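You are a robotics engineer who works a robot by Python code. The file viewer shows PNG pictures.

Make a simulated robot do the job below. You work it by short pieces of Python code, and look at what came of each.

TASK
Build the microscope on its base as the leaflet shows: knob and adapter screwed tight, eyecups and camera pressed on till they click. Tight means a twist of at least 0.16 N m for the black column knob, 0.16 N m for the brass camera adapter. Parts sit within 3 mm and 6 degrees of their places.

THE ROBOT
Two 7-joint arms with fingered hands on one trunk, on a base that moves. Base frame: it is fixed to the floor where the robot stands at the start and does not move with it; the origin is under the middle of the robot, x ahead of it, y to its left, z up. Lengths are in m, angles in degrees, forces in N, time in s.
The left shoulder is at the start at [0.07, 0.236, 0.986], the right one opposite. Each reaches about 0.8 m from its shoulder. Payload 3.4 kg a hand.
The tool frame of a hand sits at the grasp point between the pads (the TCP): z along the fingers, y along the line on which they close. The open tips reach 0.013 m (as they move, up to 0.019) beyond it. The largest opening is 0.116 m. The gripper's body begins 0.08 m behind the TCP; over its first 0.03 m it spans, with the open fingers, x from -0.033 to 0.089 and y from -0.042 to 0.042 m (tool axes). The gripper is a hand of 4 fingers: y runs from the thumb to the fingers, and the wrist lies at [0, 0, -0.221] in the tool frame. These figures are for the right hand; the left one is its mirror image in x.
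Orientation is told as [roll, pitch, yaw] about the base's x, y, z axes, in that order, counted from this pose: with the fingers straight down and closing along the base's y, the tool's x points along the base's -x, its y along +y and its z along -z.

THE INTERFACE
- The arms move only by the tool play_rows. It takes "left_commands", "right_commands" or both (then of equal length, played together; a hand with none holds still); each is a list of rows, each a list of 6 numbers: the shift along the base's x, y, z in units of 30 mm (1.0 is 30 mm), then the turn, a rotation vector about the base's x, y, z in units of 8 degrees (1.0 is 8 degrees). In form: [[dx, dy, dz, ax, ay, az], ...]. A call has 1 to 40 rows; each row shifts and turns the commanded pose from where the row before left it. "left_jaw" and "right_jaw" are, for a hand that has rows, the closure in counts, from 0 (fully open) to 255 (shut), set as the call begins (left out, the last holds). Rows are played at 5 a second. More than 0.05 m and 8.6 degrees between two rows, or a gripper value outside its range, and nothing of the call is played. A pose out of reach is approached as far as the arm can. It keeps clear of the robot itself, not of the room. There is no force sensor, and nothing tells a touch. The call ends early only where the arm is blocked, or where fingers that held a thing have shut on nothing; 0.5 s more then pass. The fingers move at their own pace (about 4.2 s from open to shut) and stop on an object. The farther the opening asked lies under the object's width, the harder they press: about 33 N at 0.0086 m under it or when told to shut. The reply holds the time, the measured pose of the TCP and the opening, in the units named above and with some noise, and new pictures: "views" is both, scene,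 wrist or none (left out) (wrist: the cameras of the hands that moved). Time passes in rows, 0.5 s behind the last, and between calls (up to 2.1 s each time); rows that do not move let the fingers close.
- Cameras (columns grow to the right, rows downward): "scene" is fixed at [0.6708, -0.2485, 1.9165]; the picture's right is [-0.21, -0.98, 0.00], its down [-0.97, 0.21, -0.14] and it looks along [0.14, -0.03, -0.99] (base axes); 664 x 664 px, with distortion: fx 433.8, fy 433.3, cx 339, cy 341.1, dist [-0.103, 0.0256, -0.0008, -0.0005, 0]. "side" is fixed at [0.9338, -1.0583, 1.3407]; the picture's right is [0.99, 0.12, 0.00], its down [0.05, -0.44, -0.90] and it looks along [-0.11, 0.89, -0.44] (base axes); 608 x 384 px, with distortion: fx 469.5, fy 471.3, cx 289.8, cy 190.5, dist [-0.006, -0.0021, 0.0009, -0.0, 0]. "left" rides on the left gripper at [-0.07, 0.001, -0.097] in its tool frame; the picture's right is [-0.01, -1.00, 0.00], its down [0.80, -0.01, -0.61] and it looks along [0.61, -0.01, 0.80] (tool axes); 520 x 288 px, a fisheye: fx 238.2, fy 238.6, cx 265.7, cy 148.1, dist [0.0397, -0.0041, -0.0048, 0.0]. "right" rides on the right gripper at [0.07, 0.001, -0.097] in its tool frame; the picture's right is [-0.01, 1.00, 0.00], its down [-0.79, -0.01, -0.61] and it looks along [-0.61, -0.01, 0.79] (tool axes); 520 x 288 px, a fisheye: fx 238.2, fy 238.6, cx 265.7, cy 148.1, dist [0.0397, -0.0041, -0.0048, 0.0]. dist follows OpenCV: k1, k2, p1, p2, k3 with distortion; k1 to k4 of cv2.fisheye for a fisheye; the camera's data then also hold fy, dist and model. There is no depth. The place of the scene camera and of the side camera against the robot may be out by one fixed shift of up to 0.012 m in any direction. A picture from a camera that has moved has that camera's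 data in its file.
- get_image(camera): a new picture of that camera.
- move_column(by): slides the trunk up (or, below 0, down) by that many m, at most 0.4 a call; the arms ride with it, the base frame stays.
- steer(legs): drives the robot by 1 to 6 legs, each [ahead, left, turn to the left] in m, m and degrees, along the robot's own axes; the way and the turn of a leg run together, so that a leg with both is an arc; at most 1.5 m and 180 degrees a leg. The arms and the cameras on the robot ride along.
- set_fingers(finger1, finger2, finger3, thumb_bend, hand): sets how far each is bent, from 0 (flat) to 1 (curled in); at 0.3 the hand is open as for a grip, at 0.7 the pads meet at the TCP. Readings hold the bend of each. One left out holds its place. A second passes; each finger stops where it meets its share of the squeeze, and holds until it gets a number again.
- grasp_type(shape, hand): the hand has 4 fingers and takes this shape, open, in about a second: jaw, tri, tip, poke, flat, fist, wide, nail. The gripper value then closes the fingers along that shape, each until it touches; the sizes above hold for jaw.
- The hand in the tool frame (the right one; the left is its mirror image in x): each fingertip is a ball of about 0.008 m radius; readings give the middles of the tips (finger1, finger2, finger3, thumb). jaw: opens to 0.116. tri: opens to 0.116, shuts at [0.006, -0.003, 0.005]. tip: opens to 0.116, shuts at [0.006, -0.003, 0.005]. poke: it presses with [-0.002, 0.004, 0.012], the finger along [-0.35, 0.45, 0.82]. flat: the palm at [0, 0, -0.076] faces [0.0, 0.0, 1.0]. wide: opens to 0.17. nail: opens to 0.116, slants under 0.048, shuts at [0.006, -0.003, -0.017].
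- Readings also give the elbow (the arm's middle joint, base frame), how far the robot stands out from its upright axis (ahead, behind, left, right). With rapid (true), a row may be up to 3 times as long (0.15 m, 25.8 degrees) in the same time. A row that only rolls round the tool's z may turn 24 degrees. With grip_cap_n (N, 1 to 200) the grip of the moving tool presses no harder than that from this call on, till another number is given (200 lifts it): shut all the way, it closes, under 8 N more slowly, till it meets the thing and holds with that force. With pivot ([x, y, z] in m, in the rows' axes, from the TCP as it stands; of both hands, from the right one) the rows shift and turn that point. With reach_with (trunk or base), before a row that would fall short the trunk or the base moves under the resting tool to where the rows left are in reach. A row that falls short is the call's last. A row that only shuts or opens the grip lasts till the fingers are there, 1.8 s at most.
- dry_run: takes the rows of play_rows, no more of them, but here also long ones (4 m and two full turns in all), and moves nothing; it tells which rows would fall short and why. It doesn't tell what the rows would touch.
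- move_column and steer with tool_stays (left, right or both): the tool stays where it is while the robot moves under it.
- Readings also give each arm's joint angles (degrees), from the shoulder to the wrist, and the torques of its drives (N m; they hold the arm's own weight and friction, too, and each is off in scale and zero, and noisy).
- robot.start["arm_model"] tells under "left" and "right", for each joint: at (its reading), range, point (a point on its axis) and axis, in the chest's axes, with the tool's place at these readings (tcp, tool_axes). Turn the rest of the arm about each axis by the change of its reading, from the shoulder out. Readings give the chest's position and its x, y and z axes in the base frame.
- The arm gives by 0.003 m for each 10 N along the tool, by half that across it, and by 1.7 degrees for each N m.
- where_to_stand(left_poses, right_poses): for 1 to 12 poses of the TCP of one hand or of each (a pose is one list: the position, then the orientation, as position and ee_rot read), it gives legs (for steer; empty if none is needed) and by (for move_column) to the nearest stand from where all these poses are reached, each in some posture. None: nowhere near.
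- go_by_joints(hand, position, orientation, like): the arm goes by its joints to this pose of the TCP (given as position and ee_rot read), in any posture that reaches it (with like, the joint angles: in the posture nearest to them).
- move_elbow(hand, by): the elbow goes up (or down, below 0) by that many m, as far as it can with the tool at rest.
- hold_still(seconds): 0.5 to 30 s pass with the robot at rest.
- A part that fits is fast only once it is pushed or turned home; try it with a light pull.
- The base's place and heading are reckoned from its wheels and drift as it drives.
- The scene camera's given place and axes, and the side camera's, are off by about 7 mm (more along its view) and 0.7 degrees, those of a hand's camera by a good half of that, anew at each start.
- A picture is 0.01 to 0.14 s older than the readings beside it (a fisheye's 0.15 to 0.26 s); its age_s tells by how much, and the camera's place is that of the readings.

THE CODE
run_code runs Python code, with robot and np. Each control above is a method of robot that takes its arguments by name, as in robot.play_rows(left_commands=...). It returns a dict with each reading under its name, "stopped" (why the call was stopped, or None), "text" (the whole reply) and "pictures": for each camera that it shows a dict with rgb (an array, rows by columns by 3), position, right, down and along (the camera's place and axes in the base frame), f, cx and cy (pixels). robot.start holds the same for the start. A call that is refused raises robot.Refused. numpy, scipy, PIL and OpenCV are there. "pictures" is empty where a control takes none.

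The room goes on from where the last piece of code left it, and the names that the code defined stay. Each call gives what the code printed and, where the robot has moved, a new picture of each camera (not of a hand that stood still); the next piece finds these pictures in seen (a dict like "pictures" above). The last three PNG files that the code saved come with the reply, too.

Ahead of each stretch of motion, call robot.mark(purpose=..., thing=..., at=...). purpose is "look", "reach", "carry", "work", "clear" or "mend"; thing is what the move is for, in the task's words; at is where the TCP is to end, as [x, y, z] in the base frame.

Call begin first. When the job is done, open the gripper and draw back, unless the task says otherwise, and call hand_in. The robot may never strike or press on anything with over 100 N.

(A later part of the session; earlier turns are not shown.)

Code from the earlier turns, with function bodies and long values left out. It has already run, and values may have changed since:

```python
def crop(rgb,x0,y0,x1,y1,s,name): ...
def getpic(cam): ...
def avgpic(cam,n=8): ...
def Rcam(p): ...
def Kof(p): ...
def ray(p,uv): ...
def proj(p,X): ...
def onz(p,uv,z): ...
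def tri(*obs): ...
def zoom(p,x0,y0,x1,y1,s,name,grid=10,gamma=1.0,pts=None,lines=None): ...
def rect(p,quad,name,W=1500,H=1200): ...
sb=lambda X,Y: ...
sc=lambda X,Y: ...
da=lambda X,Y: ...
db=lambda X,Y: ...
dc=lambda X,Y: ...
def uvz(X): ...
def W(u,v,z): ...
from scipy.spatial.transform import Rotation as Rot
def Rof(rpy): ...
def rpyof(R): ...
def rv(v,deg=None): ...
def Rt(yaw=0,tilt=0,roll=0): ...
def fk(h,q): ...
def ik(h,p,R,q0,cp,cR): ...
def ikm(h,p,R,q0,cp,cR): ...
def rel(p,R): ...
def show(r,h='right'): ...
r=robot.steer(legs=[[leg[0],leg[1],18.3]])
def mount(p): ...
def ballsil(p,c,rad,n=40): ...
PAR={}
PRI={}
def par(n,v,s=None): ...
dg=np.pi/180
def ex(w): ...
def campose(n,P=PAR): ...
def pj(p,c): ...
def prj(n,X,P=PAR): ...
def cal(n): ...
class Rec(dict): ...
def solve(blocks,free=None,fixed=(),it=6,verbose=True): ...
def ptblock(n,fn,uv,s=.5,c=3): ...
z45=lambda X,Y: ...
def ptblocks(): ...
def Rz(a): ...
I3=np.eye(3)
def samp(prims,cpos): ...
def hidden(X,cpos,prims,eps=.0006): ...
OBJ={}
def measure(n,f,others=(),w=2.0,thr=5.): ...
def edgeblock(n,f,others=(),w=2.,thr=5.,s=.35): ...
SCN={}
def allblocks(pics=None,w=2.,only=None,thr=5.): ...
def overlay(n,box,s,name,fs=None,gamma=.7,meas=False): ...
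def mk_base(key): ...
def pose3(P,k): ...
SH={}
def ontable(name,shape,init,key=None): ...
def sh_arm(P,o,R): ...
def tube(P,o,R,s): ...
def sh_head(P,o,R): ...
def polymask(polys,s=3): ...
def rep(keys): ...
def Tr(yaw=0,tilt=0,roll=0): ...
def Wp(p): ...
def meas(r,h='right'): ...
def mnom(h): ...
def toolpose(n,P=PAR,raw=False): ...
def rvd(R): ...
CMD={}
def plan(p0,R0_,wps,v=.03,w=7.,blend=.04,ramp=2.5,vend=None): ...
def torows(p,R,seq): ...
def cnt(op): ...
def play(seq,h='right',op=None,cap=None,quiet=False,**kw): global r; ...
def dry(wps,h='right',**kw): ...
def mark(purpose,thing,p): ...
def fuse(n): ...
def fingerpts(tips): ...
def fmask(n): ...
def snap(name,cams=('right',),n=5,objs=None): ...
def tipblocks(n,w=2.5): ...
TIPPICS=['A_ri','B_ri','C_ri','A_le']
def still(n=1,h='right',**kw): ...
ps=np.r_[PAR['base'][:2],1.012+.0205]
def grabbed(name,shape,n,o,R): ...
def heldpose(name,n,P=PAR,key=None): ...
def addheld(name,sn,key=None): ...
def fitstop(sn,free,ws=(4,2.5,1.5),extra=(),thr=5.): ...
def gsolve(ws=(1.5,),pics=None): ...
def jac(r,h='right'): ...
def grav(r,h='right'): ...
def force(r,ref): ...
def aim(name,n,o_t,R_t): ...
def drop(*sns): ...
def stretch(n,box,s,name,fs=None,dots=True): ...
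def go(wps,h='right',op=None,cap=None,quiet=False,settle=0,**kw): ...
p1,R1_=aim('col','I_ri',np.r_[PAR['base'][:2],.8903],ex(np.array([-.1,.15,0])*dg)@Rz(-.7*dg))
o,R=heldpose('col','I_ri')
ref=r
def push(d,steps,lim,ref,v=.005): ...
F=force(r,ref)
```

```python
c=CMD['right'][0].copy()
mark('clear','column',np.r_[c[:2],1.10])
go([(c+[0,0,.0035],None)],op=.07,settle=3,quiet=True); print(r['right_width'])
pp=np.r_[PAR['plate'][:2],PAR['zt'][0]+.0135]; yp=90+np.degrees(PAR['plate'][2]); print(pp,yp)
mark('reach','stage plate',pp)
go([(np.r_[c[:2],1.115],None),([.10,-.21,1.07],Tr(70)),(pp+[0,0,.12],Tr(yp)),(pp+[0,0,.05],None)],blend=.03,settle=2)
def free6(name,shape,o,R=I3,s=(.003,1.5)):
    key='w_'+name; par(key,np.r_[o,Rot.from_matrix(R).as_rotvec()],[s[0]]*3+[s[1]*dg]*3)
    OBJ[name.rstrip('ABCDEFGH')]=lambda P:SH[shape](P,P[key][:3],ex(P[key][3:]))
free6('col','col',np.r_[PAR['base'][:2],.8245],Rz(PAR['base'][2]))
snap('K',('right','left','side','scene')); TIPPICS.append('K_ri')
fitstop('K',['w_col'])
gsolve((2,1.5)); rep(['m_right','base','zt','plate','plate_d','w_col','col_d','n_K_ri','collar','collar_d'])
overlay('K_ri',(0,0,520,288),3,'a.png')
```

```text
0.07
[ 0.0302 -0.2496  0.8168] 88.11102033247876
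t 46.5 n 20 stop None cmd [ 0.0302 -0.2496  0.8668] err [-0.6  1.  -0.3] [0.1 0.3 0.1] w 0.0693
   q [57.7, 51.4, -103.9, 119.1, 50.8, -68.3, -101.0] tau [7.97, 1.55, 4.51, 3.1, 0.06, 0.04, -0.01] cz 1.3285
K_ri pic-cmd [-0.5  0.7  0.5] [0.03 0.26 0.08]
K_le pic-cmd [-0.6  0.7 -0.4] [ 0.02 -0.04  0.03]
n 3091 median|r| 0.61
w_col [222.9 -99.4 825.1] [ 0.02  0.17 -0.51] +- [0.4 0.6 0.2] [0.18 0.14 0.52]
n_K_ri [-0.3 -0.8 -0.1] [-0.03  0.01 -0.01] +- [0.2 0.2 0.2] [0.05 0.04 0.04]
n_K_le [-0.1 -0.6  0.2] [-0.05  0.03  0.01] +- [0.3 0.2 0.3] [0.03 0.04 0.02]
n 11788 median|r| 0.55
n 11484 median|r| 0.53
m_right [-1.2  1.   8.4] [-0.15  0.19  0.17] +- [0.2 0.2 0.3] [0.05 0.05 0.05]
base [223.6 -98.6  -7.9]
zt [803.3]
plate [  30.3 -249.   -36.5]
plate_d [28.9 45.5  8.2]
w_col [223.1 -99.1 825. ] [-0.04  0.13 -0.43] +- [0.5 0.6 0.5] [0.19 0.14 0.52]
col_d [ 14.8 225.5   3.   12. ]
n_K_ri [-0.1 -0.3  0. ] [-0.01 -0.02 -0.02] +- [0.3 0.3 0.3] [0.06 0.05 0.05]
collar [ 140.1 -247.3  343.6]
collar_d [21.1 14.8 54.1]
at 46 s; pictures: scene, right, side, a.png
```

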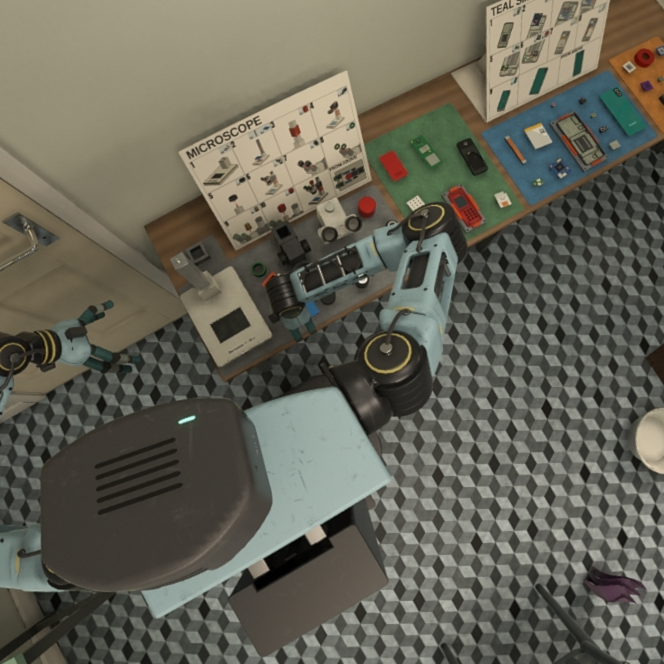

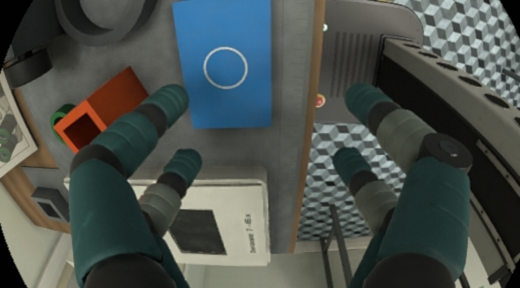

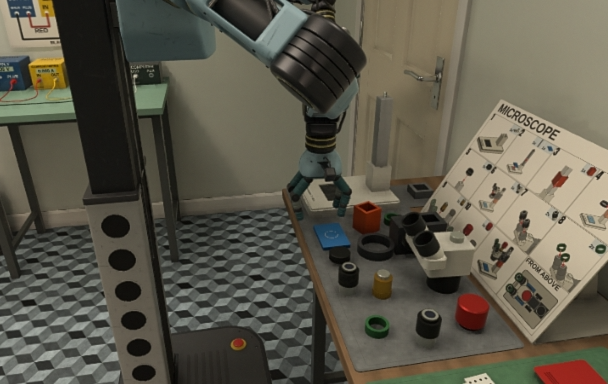

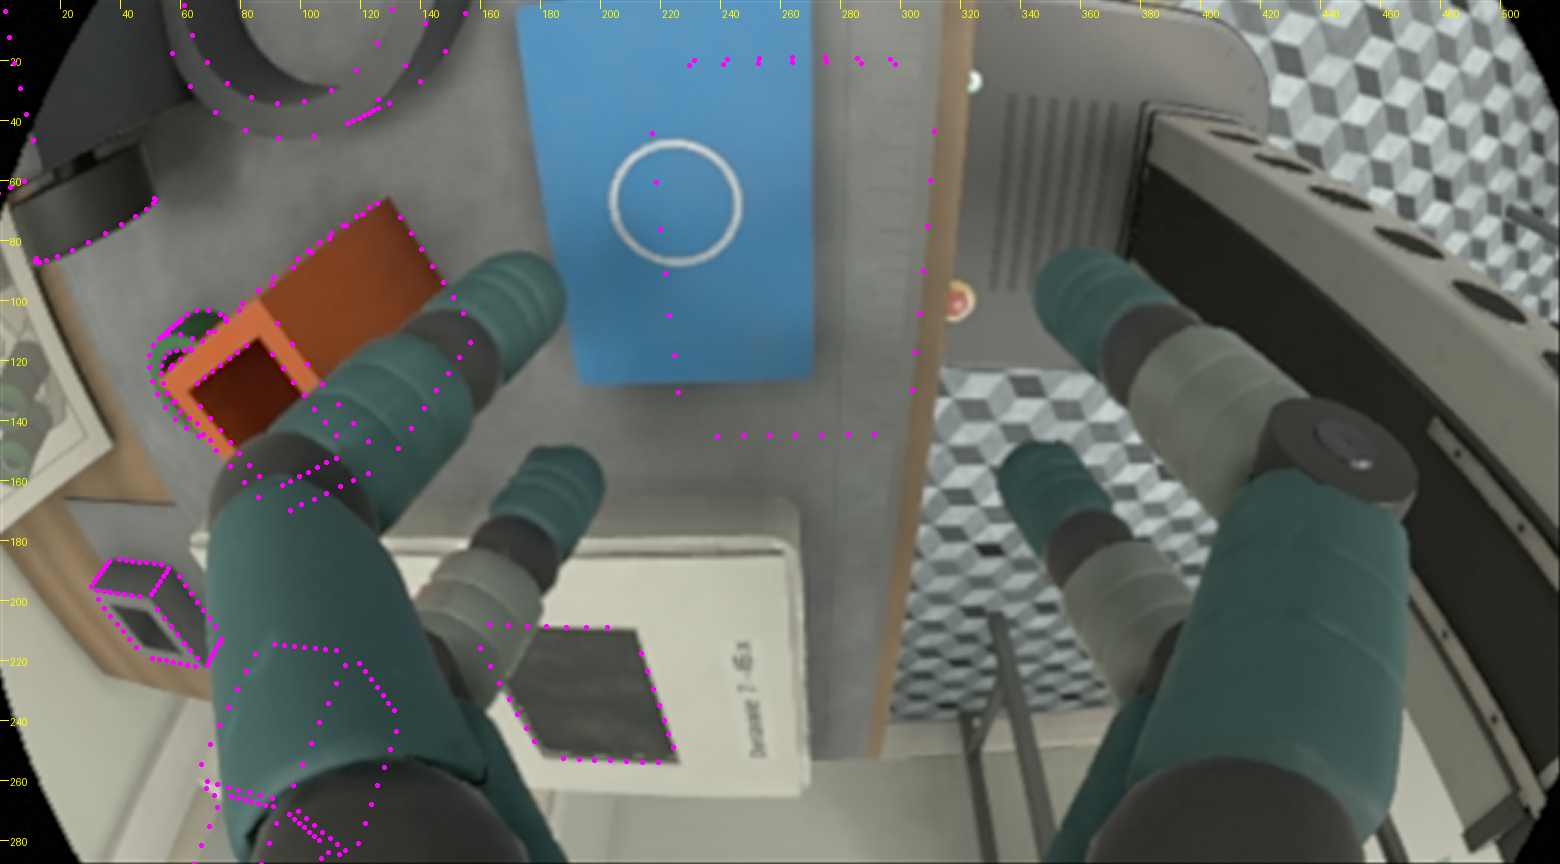

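```python
q=cal('K_ri'); c0=onz(q,(675/3,203/3),.8115); print(c0)
old=OBJ['plate']; ontable('plate','plate',[c0[0],c0[1],-2*dg],key='plateB')
for n in SCN:
    if n[0]=='K': SCN[n]=[OBJ['plate'] if f is old else f for f in SCN[n]]
fitstop('K',['plateB'])
gsolve((1.5,)); rep(['m_right','base','zt','plate','plateB','plate_d','w_col','n_K_ri','collar','collar_d'])
overlay('K_ri',(0,0,330,200),3.5,'a.png'); overlay('K_si',(290,150,500,350),5,'b.png'); overlay('K_le',(180,60,320,190),7,'c.png')
```

```text
[ 0.055  -0.2664  0.8115]
n 3178 median|r| 0.58
plateB [  54.9 -266.5  -23.2]
n_K_ri [ 0.1 -0.2 -0.2] [ 0.01 -0.04 -0.01] +- [0.2 0.1 0.2] [0.05 0.04 0.04]
n_K_le [ 0.  -0.3  0.1] [-0.04  0.01  0.01] +- [0.2 0.2 0.2] [0.02 0.04 0.02]
n 11556 median|r| 0.53
m_right [-1.1  0.9  8.3] [-0.16  0.18  0.16] +- [0.2 0.2 0.3] [0.05 0.05 0.05]
base [223.6 -98.7  -7.8]
zt [803.5]
plate [  30.4 -249.1  -33.7]
plateB [  55.  -266.5  -23.4]
plate_d [29.  45.4  8.2]
w_col [223.1 -99.2 825.3] [-0.06  0.13 -0.43] +- [0.5 0.6 0.5] [0.19 0.14 0.52]
n_K_ri [ 0.1 -0.2 -0.2] [ 0.   -0.05 -0.01] +- [0.3 0.3 0.3] [0.06 0.05 0.05]
collar [ 140.1 -247.4  343.5]
collar_d [21.1 14.8 54.1]
at 46 s; pictures: a.png, b.png, c.png
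```

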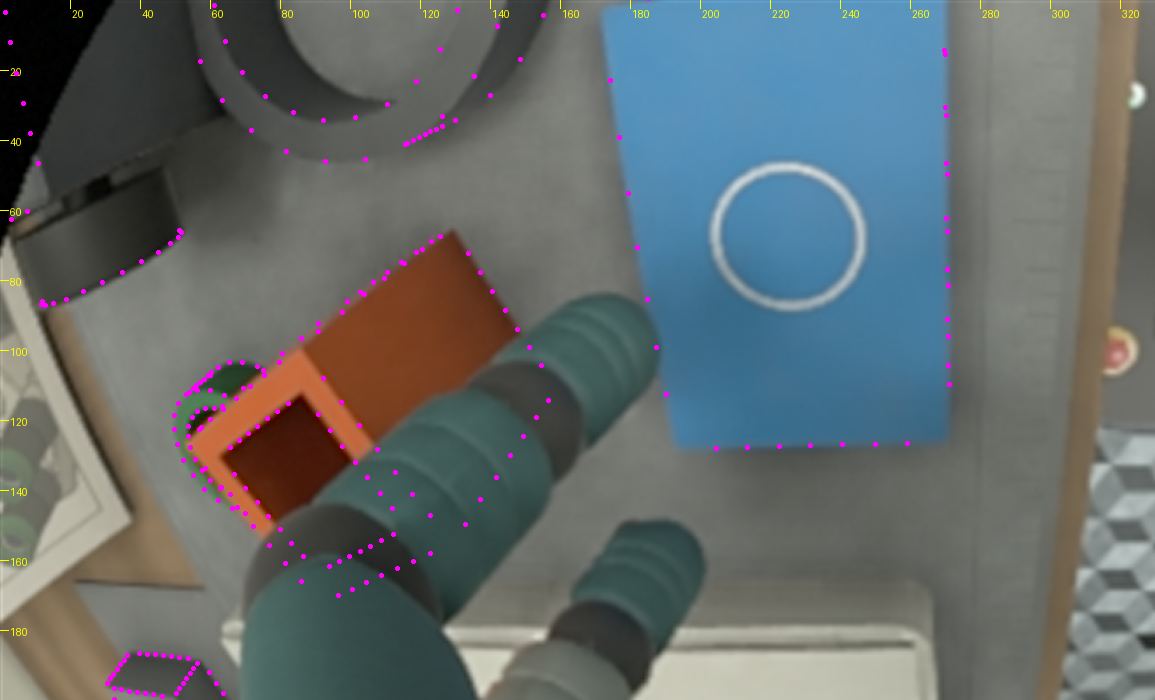

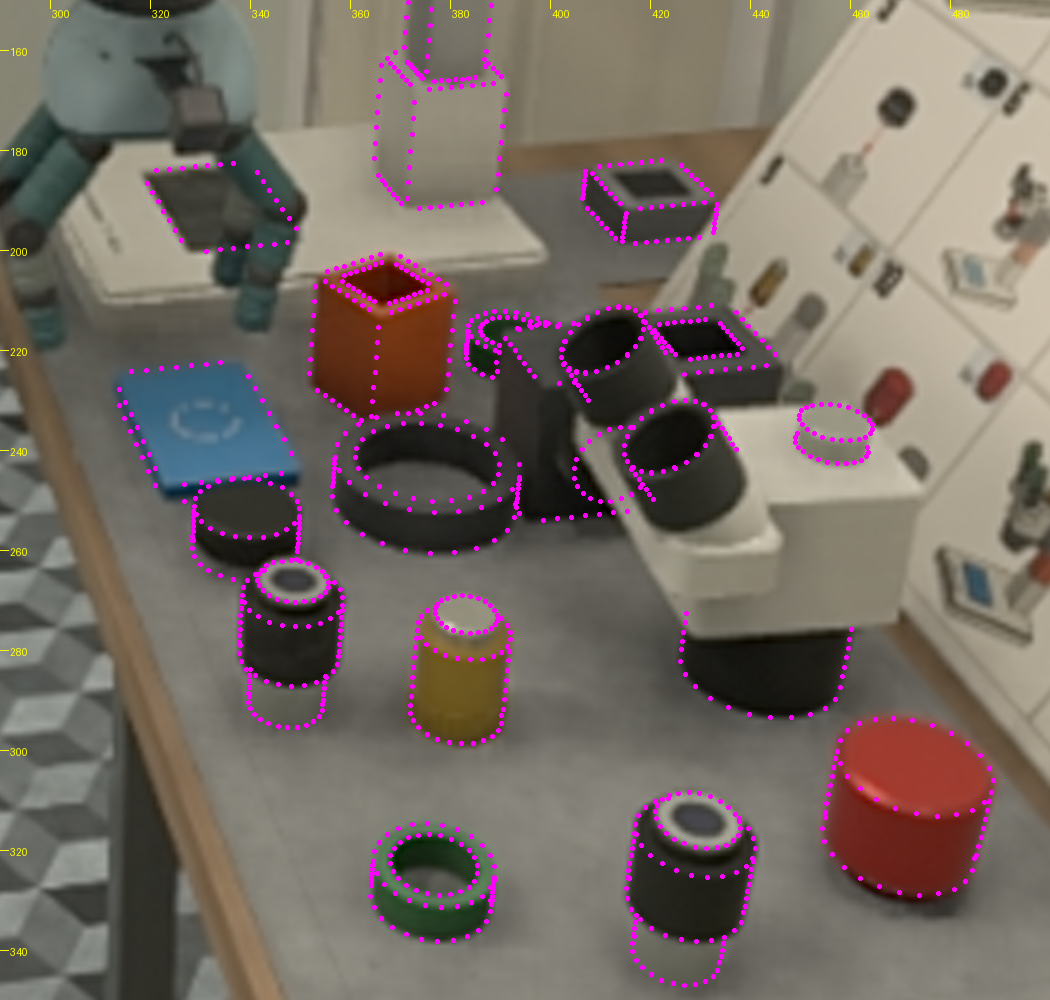

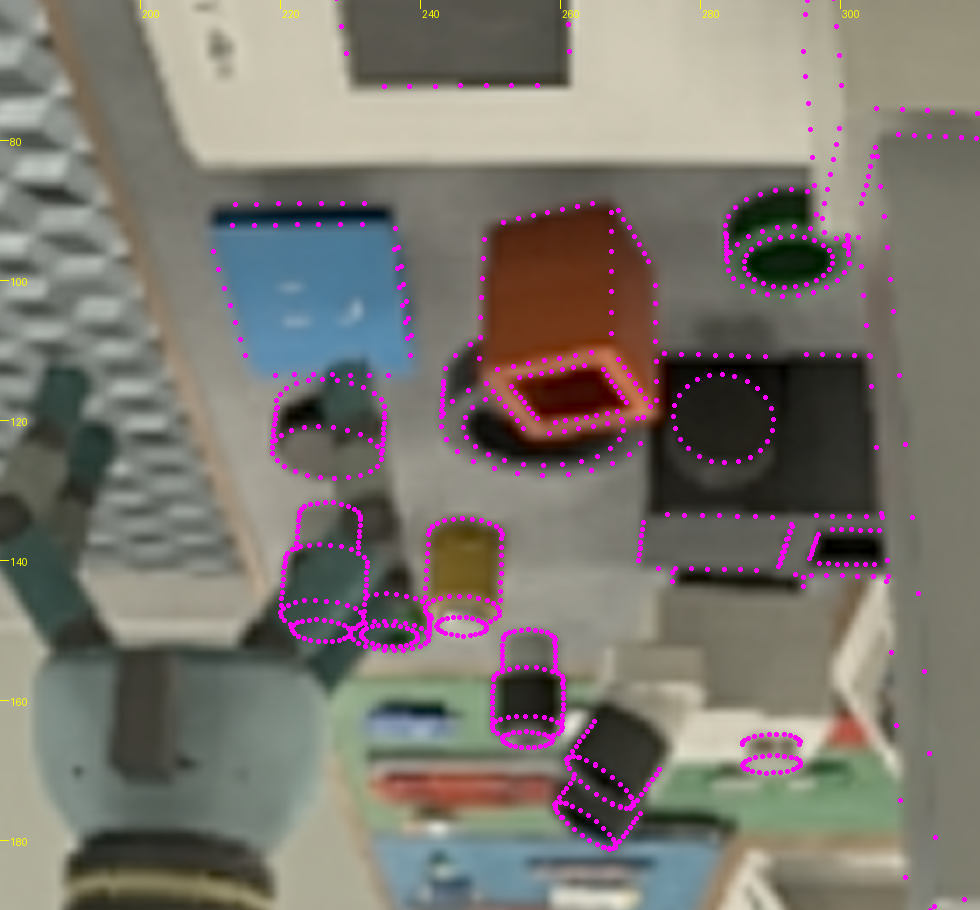

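```python
pp=np.array([.0435,-.271,PAR['zt'][0]+.0137]); yp=90+np.degrees(PAR['plateB'][2])
mark('reach','stage plate',pp)
go([(pp+[0,0,.03],ex(np.array([0,-.2,0])*dg)@Tr(yp)),(pp,None)],op=.094,v=.012,blend=.015); ref=r
snap('L',('right',),n=3); drop('L')
overlay('L_ri',(0,0,520,288),2.5,'a.png',fs=list(OBJ.values()))
```

```text
t 48.4 n 7 stop None cmd [ 0.0435 -0.271   0.8172] err [-1.3  0.5 -0.8] [-0.2  0.1  0.1] w 0.0925
   q [55.1, 49.6, -106.7, 108.9, 49.3, -60.3, -105.3] tau [8.82, 1.79, 4.07, 2.59, 0.04, 0.03, 0.04] cz 1.326
L_ri pic-cmd [-1.5  0.2  0.1] [-0.26  0.15  0.12]
at 48 s; pictures: scene, right, side, a.png
```

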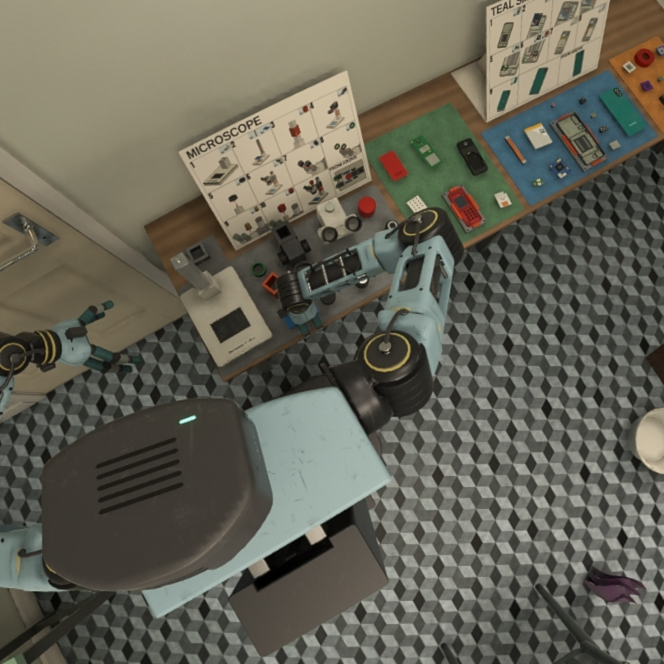

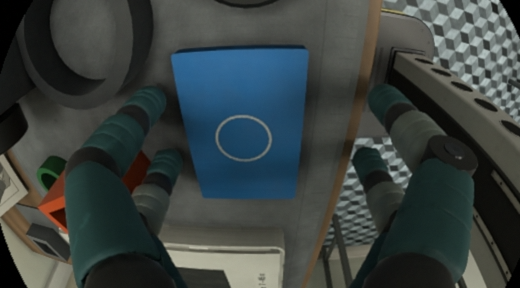

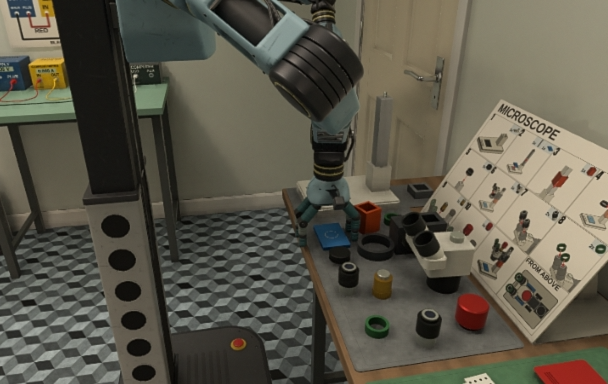

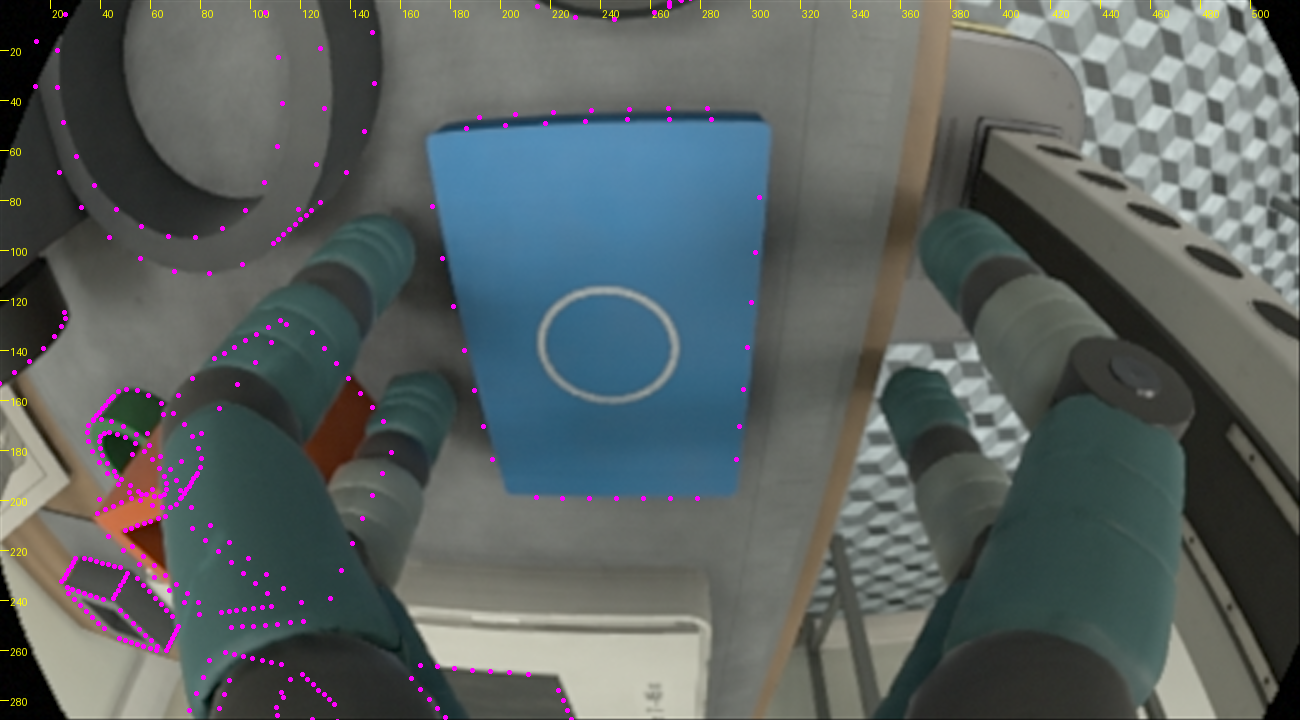

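```python
SCN['L_ri']=list(OBJ.values()); TIPPICS.append('L_ri')
still(1,op=0,cap=12); print(r['right_fingertips'],r['right_bend'],force(r,ref))
snap('M',('right',),n=3); drop('M')
```

```text
t 50.8 n 1 stop None cmd [ 0.0435 -0.271   0.8172] err [-1.   0.1  0.4] [-0.2  0.   0. ] w 0.0514
   q [55.2, 49.5, -106.7, 108.9, 49.3, -60.4, -105.2] tau [7.99, 2.42, 3.75, 2.73, -0.03, -0.01, -0.01] cz 1.3264
[[0.0191, 0.0359, 0.0047], [-0.019, 0.0331, 0.0042], [-0.0186, -0.035, 0.0041], [0.0189, -0.0324, 0.0031]] [0.51, 0.53, 0.51, 0.52] [-0.88 -0.69 -0.87  0.11 -0.19  0.05]
M_ri pic-cmd [-1.2 -0.   0.8] [-0.21  0.04  0.01]
at 51 s; pictures: scene, right, side
```

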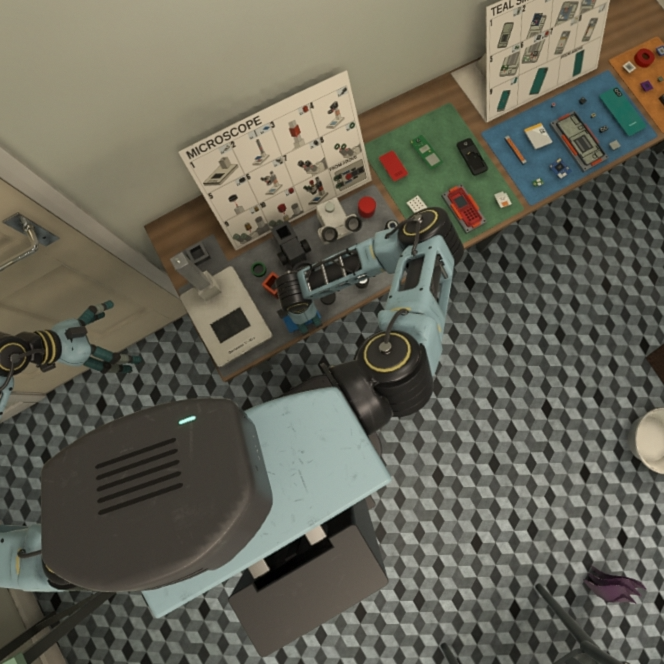

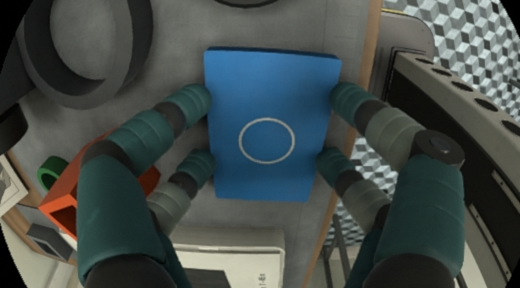

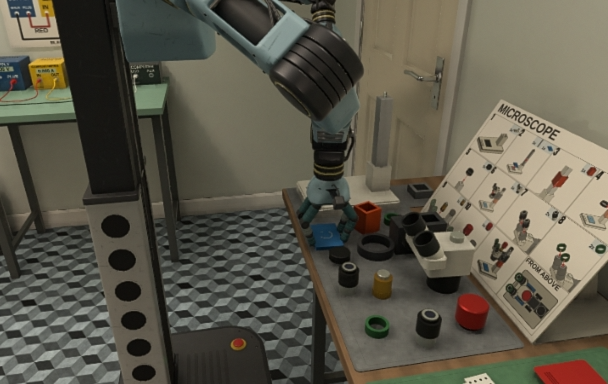

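```python
q=cal('M_ri'); c0=onz(q,(266.6,140),.8115); e=onz(q,[(205,51),(215,199)],.8115); ya=np.arctan2(*(e[1]-e[0])[[1,0]])-np.pi/2; print(c0,ya/dg)
grabbed('plate','plate','M_ri',np.r_[c0[:2],.8035],Rz(ya))
SCN['M_ri']=list(OBJ.values()); addheld('plate','M'); fitstop('M',['h_plate'])
b=PAR['base']; tgt=np.r_[b[:2],PAR['zt'][0]+PAR['base_d'][0]]+Rz(b[2])[:,0]*PAR['base_d'][4]; print(tgt, heldpose('plate','M_ri')[0],rvd(heldpose('plate','M_ri')[1]))
p1,R1_=aim('plate','M_ri',tgt,Rz(b[2])); c=CMD['right'][0].copy()
mark('carry','stage plate',p1)
go([(c+[0,0,.025],None,.008),(c+[0,0,.08],None,.02),(p1+[0,0,.06],R1_),(p1+[0,0,.012],None,.012)],blend=.025,settle=2)
snap('N',('right','left','side')); addheld('plate','N'); fitstop('N',['h_plate']); o,R=heldpose('plate','N_ri'); print(o-tgt,rvd(R))
overlay('N_ri',(120,0,400,240),4,'a.png'); overlay('N_le',(190,10,340,130),6,'b.png')
```

```text
[ 0.0426 -0.2654  0.8115] -6.326729326035638
n 170 median|r| 0.47
h_plate [-6.7 -0.4 14.6] [-0.11  0.21 -0.52] +- [0.3 0.3 0.7] [0.89 0.58 0.4 ]
n_M_ri [ 0.6  0.2 -0.6] [ 0.02  0.02 -0.05] +- [0.2 0.1 0.2] [0.05 0.05 0.03]
[ 0.1134 -0.0978  0.8242] [ 0.0435 -0.2642  0.8029] [-0.1986  0.1313 -5.8614]
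t 54.9 n 20 stop None cmd [ 0.114  -0.1048  0.8505] err [-0.7  0.3 -0.4] [-0.1  0.2  0.1] w 0.0458
   q [59.7, 17.8, -100.2, 87.2, 60.4, -70.7, -107.9] tau [10.94, -1.3, 5.4, 2.32, -0.07, 0.03, 0.0] cz 1.3252
N_ri pic-cmd [-0.8  0.1  0.5] [-0.09  0.28  0.14]
N_le pic-cmd [-1.2  1.4 -0.9] [-0.06 -0.05  0.07]
n 1888 median|r| 0.58
h_plate [-7.  -1.7 16.7] [-5.49  0.35 -1.16] +- [0.1 0.4 0.3] [0.66 0.25 0.34]
n_N_ri [ 0.5 -0.5  0.6] [0.04 0.01 0.02] +- [0.2 0.2 0.2] [0.06 0.05 0.05]
n_N_le [0.6 0.4 0. ] [-0.11  0.01 -0.02] +- [0.3 0.2 0.3] [0.03 0.04 0.03]
[ 0.0015 -0.      0.0107] [-0.4326  5.5924  0.4057]
at 55 s; pictures: scene, right, side, a.png, b.png
```

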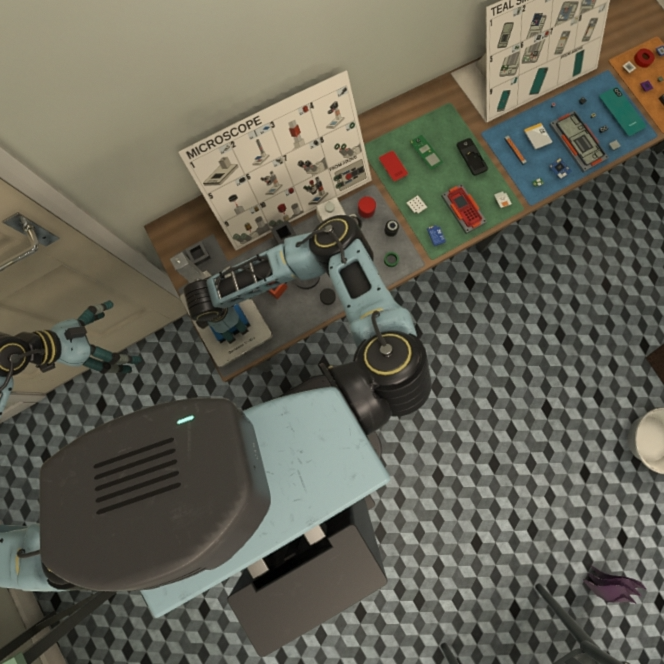

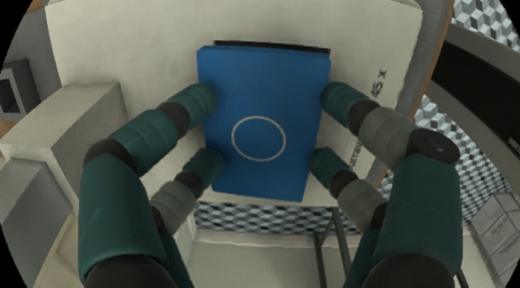

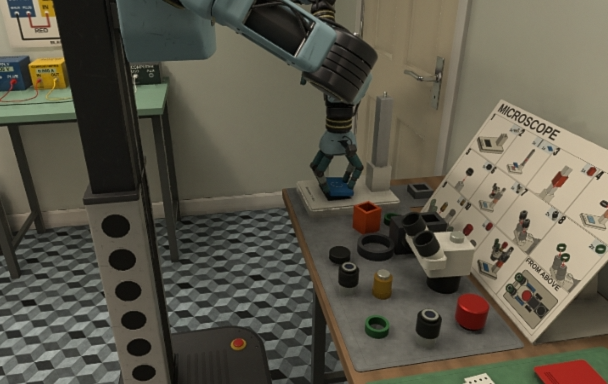

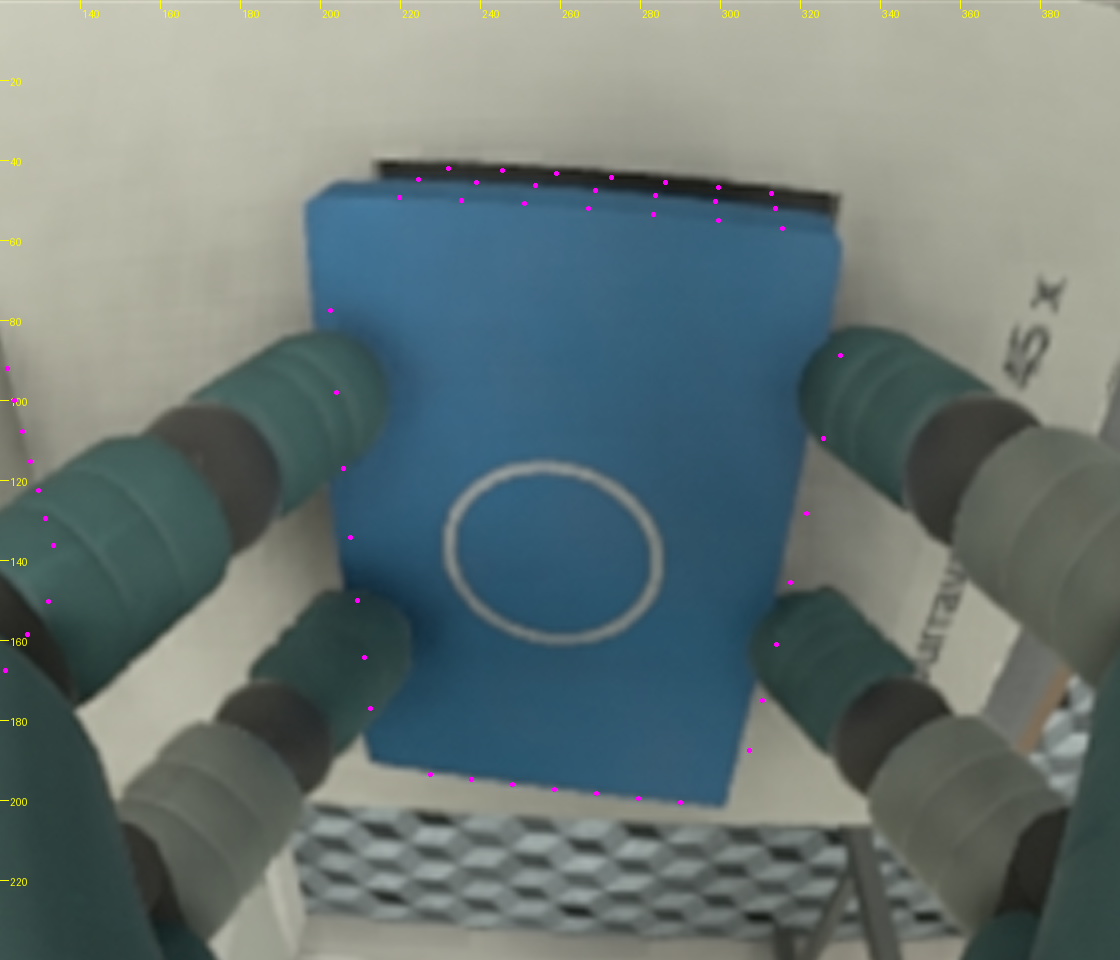

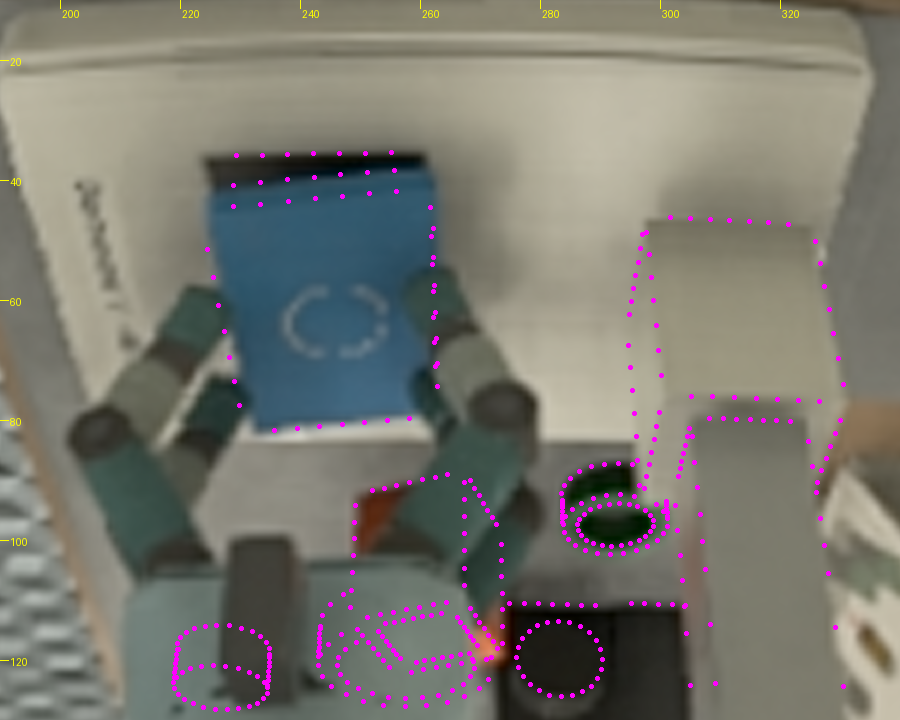

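```python
drop('M','N'); PRI['h_plate']=(PAR['h_plate'].copy(),np.array([.005]*3+[6*dg]*3))
snap('N',('right','left','side'),n=3); addheld('plate','N'); fitstop('N',['h_plate'],ws=(7,5,3,1.5)); o,R=heldpose('plate','N_ri'); print(o-tgt,rvd(R))
overlay('N_ri',(120,0,400,240),3,'b.png')
d=tgt-(o+R[:,2]*.003); d[2]=-.0105
go([(CMD['right'][0]+d*[1,1,.5],Rz(-.6*dg)@CMD['right'][1]),(CMD['right'][0]+d,None)],v=.005,blend=.002,ramp=1.5,settle=1); print(force(r,ref))
drop('N'); snap('O',('right','left','side'),n=3); addheld('plate','O'); fitstop('O',['h_plate'],ws=(7,5,3,1.5)); o,R=heldpose('plate','O_ri'); print(o-tgt,rvd(R))
overlay('O_ri',(120,0,400,240),3,'a.png'); overlay('O_le',(200,20,300,100),8,'c.png')
```

```text
N_ri pic-cmd [-0.8  0.1  0.5] [-0.09  0.28  0.14]
N_le pic-cmd [-1.2  1.4 -0.9] [-0.06 -0.05  0.07]
n 1875 median|r| 0.59
h_plate [-6.8 -2.4 19.6] [-6.37 -3.95 -1.1 ] +- [0.2 0.2 0.4] [0.73 0.45 0.37]
n_N_ri [ 0.6 -0.3  0.4] [ 0.02 -0.01 -0.  ] +- [0.2 0.2 0.2] [0.06 0.05 0.05]
n_N_le [ 0.6  0.4 -0. ] [-0.13  0.03 -0.01] +- [0.3 0.2 0.3] [0.03 0.04 0.03]
[ 0.0024 -0.      0.0077] [3.768  6.8014 0.3251]
t 55.9 n 4 stop None cmd [ 0.1113 -0.1046  0.84  ] err [-0.3  0.3  4.5] [-0.2 -0.2  0.2] w 0.0461
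   q [58.9, 17.3, -100.5, 86.3, 59.3, -69.9, -107.1] tau [7.98, -1.89, 3.21, 1.94, 0.24, 0.44, -0.02] cz 1.3253
[-1.15  1.8  -8.99 -0.01 -0.04  0.06]
O_ri pic-cmd [-0.2  0.4  4. ] [-0.13 -0.18  0.22]
O_le pic-cmd [-1.4  1.5  0.4] [-0.12 -0.1   0.05]
n 1897 median|r| 0.62
h_plate [-7.8 -1.9 21.8] [-4.02 -6.74  0.39] +- [0.2 0.2 0.4] [0.8  0.43 0.37]
n_O_ri [ 0.8 -0.6 -0.5] [ 0.03  0.1  -0.01] +- [0.2 0.1 0.2] [0.06 0.05 0.04]
n_O_le [ 0.2 -0.6 -0.4] [ 0.07 -0.04 -0.04] +- [0.3 0.2 0.3] [0.03 0.04 0.03]
[-0.0001  0.0011 -0.0023] [ 6.7395  4.2957 -1.6745]
at 56 s; pictures: scene, right, side, b.png, a.png, c.png
```

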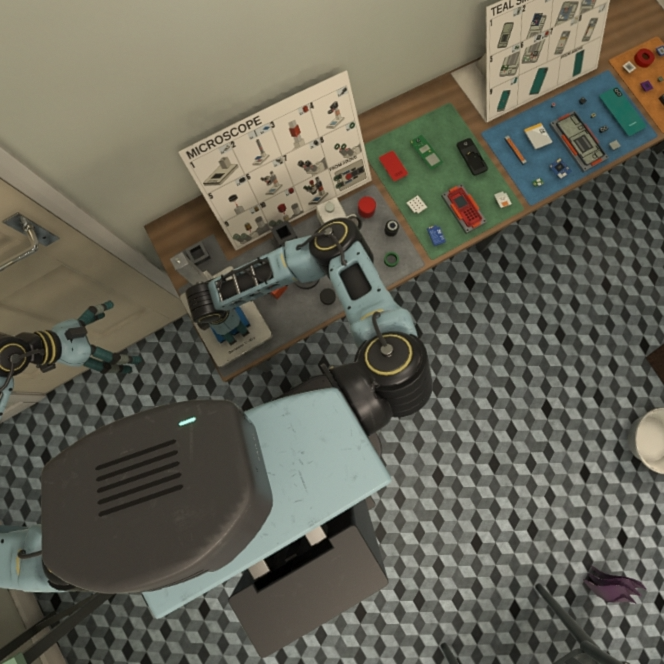

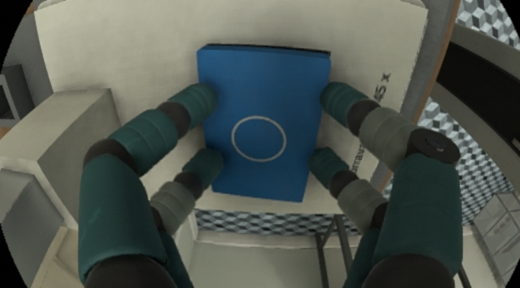

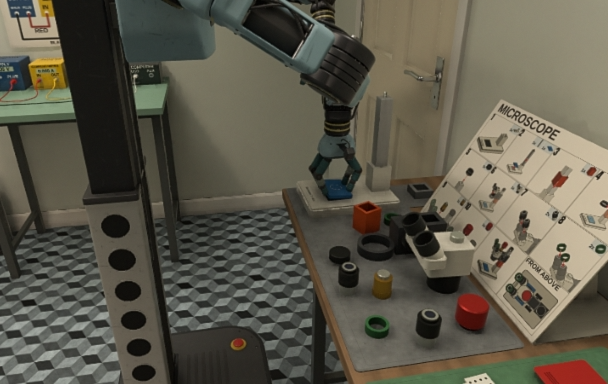

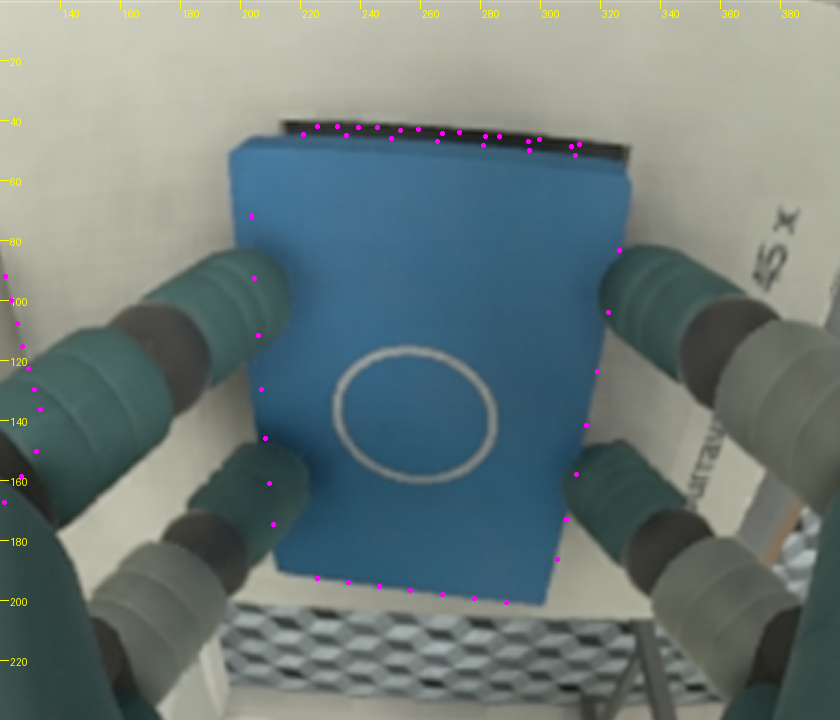

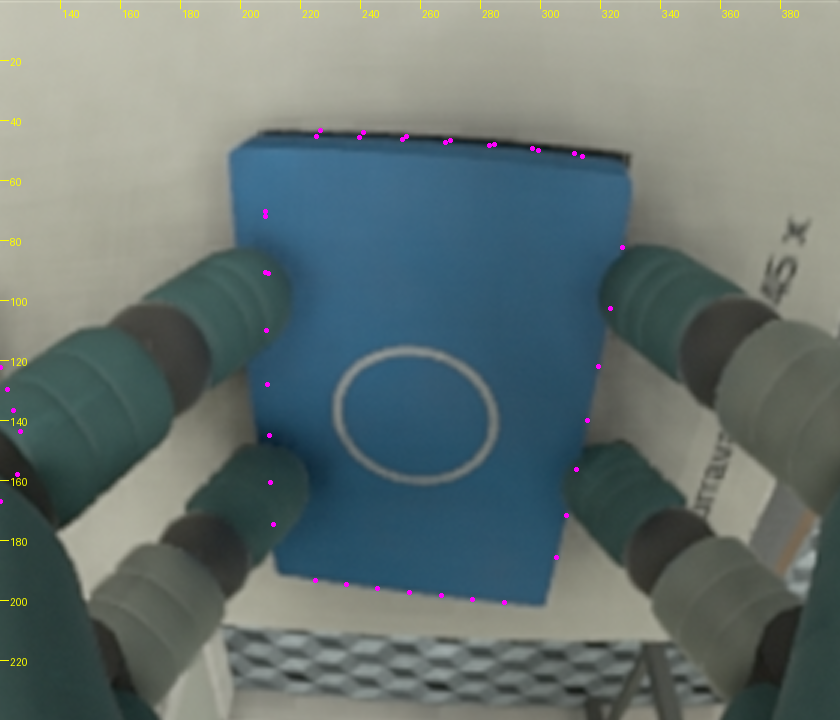

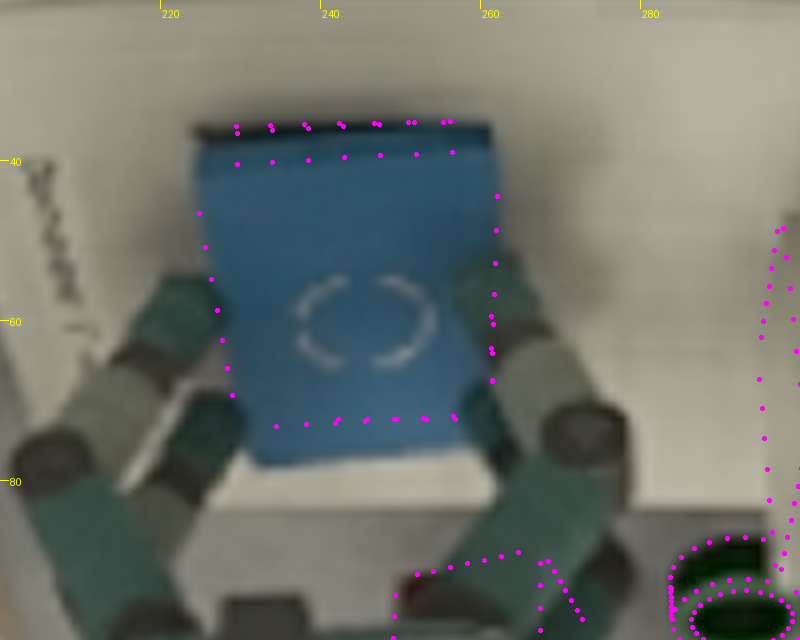

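```python
def corners(P):
    o,R=heldpose('plate','O_ri',P); d=P['plate_d']; return o+np.array([[1,-1,1],[-1,-1,1],[-1,1,1],[1,1,1]])*d@R.T
bl=ptblock('O_ri',corners,[(120+x/3,y/3) for x,y in [(230,155),(632,183),(545,605),(277,573)]],c=100)
solve([bl],free=['h_plate']); print(bl(PAR).round(1))
fitstop('O',['h_plate'],ws=(1.5,1.2),extra=[bl]); o,R=heldpose('plate','O_ri'); print(o-tgt,rvd(R)); drop('O')
```

```text
n 8 median|r| 0.48
[-0.3 -0.7  0.1  0.3 -1.1 -0.2  1.4  0.7]
n 1790 median|r| 0.58
h_plate [-7.7 -3.5 17. ] [-6.07  0.93 -1.56] +- [0.2 0.1 0.2] [0.44 0.2  0.15]
n_O_ri [ 0.8 -0.7 -0.4] [ 0.03  0.11 -0.01] +- [0.2 0.1 0.2] [0.06 0.05 0.04]
n_O_le [ 0.1 -0.5 -0.3] [ 0.08 -0.06 -0.06] +- [0.3 0.3 0.3] [0.03 0.04 0.03]
[0.0013 0.0009 0.0026] [-1.0754  5.7698  0.2436]
at 56 s; pictures: none, as the robot has not moved
```

```python
go([(CMD['right'][0]+[-.0012,-.0008,.0038],None)],v=.005,ramp=1,quiet=True)
mark('clear','stage plate',CMD['right'][0]+[0,0,.06])
still(1,op=.072,quiet=True); print(r['right_width'])
go([(CMD['right'][0]+[0,0,.03],None),(CMD['right'][0]+[-.005,-.02,.085],None)],v=.02,settle=2)
ontb=lambda P:SH['plate'](P,np.r_[P['plateC'][:2],P['zt'][0]+P['base_d'][0]],Rz(P['plateC'][2]))
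par('plateC',[tgt[0],tgt[1],b[2]],[.004,.004,3*dg]); OBJ['plate']=ontb
snap('P',('right','left','side')); fitstop('P',['plateC'],ws=(2.5,1.5)); print(tgt)
overlay('P_ri',(60,0,400,200),3.5,'a.png'); overlay('P_le',(200,20,320,130),7,'c.png')
```

```text
0.0688
t 59.6 n 9 stop None cmd [ 0.1051 -0.1254  0.9288] err [-1.5  0.7  0.3] [-0.   0.1  0.1] w 0.0691
   q [65.8, 26.3, -95.8, 103.5, 64.4, -79.3, -103.8] tau [11.69, -0.7, 5.8, 2.2, 0.04, -0.12, -0.02] cz 1.3263
P_ri pic-cmd [-1.1  0.6  0.6] [-0.    0.12  0.09]
P_le pic-cmd [-0.7  1.3  0.3] [-0.07 -0.03  0.05]
n 2096 median|r| 0.6
plateC [113.4 -98.  -10.2]
n_P_ri [ 0.7 -0.4 -0.7] [0.07 0.09 0.03] +- [0.2 0.2 0.3] [0.05 0.05 0.05]
n_P_le [ 0.2 -0.1 -0.2] [ 0.02  0.   -0.04] +- [0.2 0.2 0.3] [0.03 0.04 0.02]
[ 0.1134 -0.0978  0.8242]
at 60 s; pictures: scene, right, side, a.png, c.png
```

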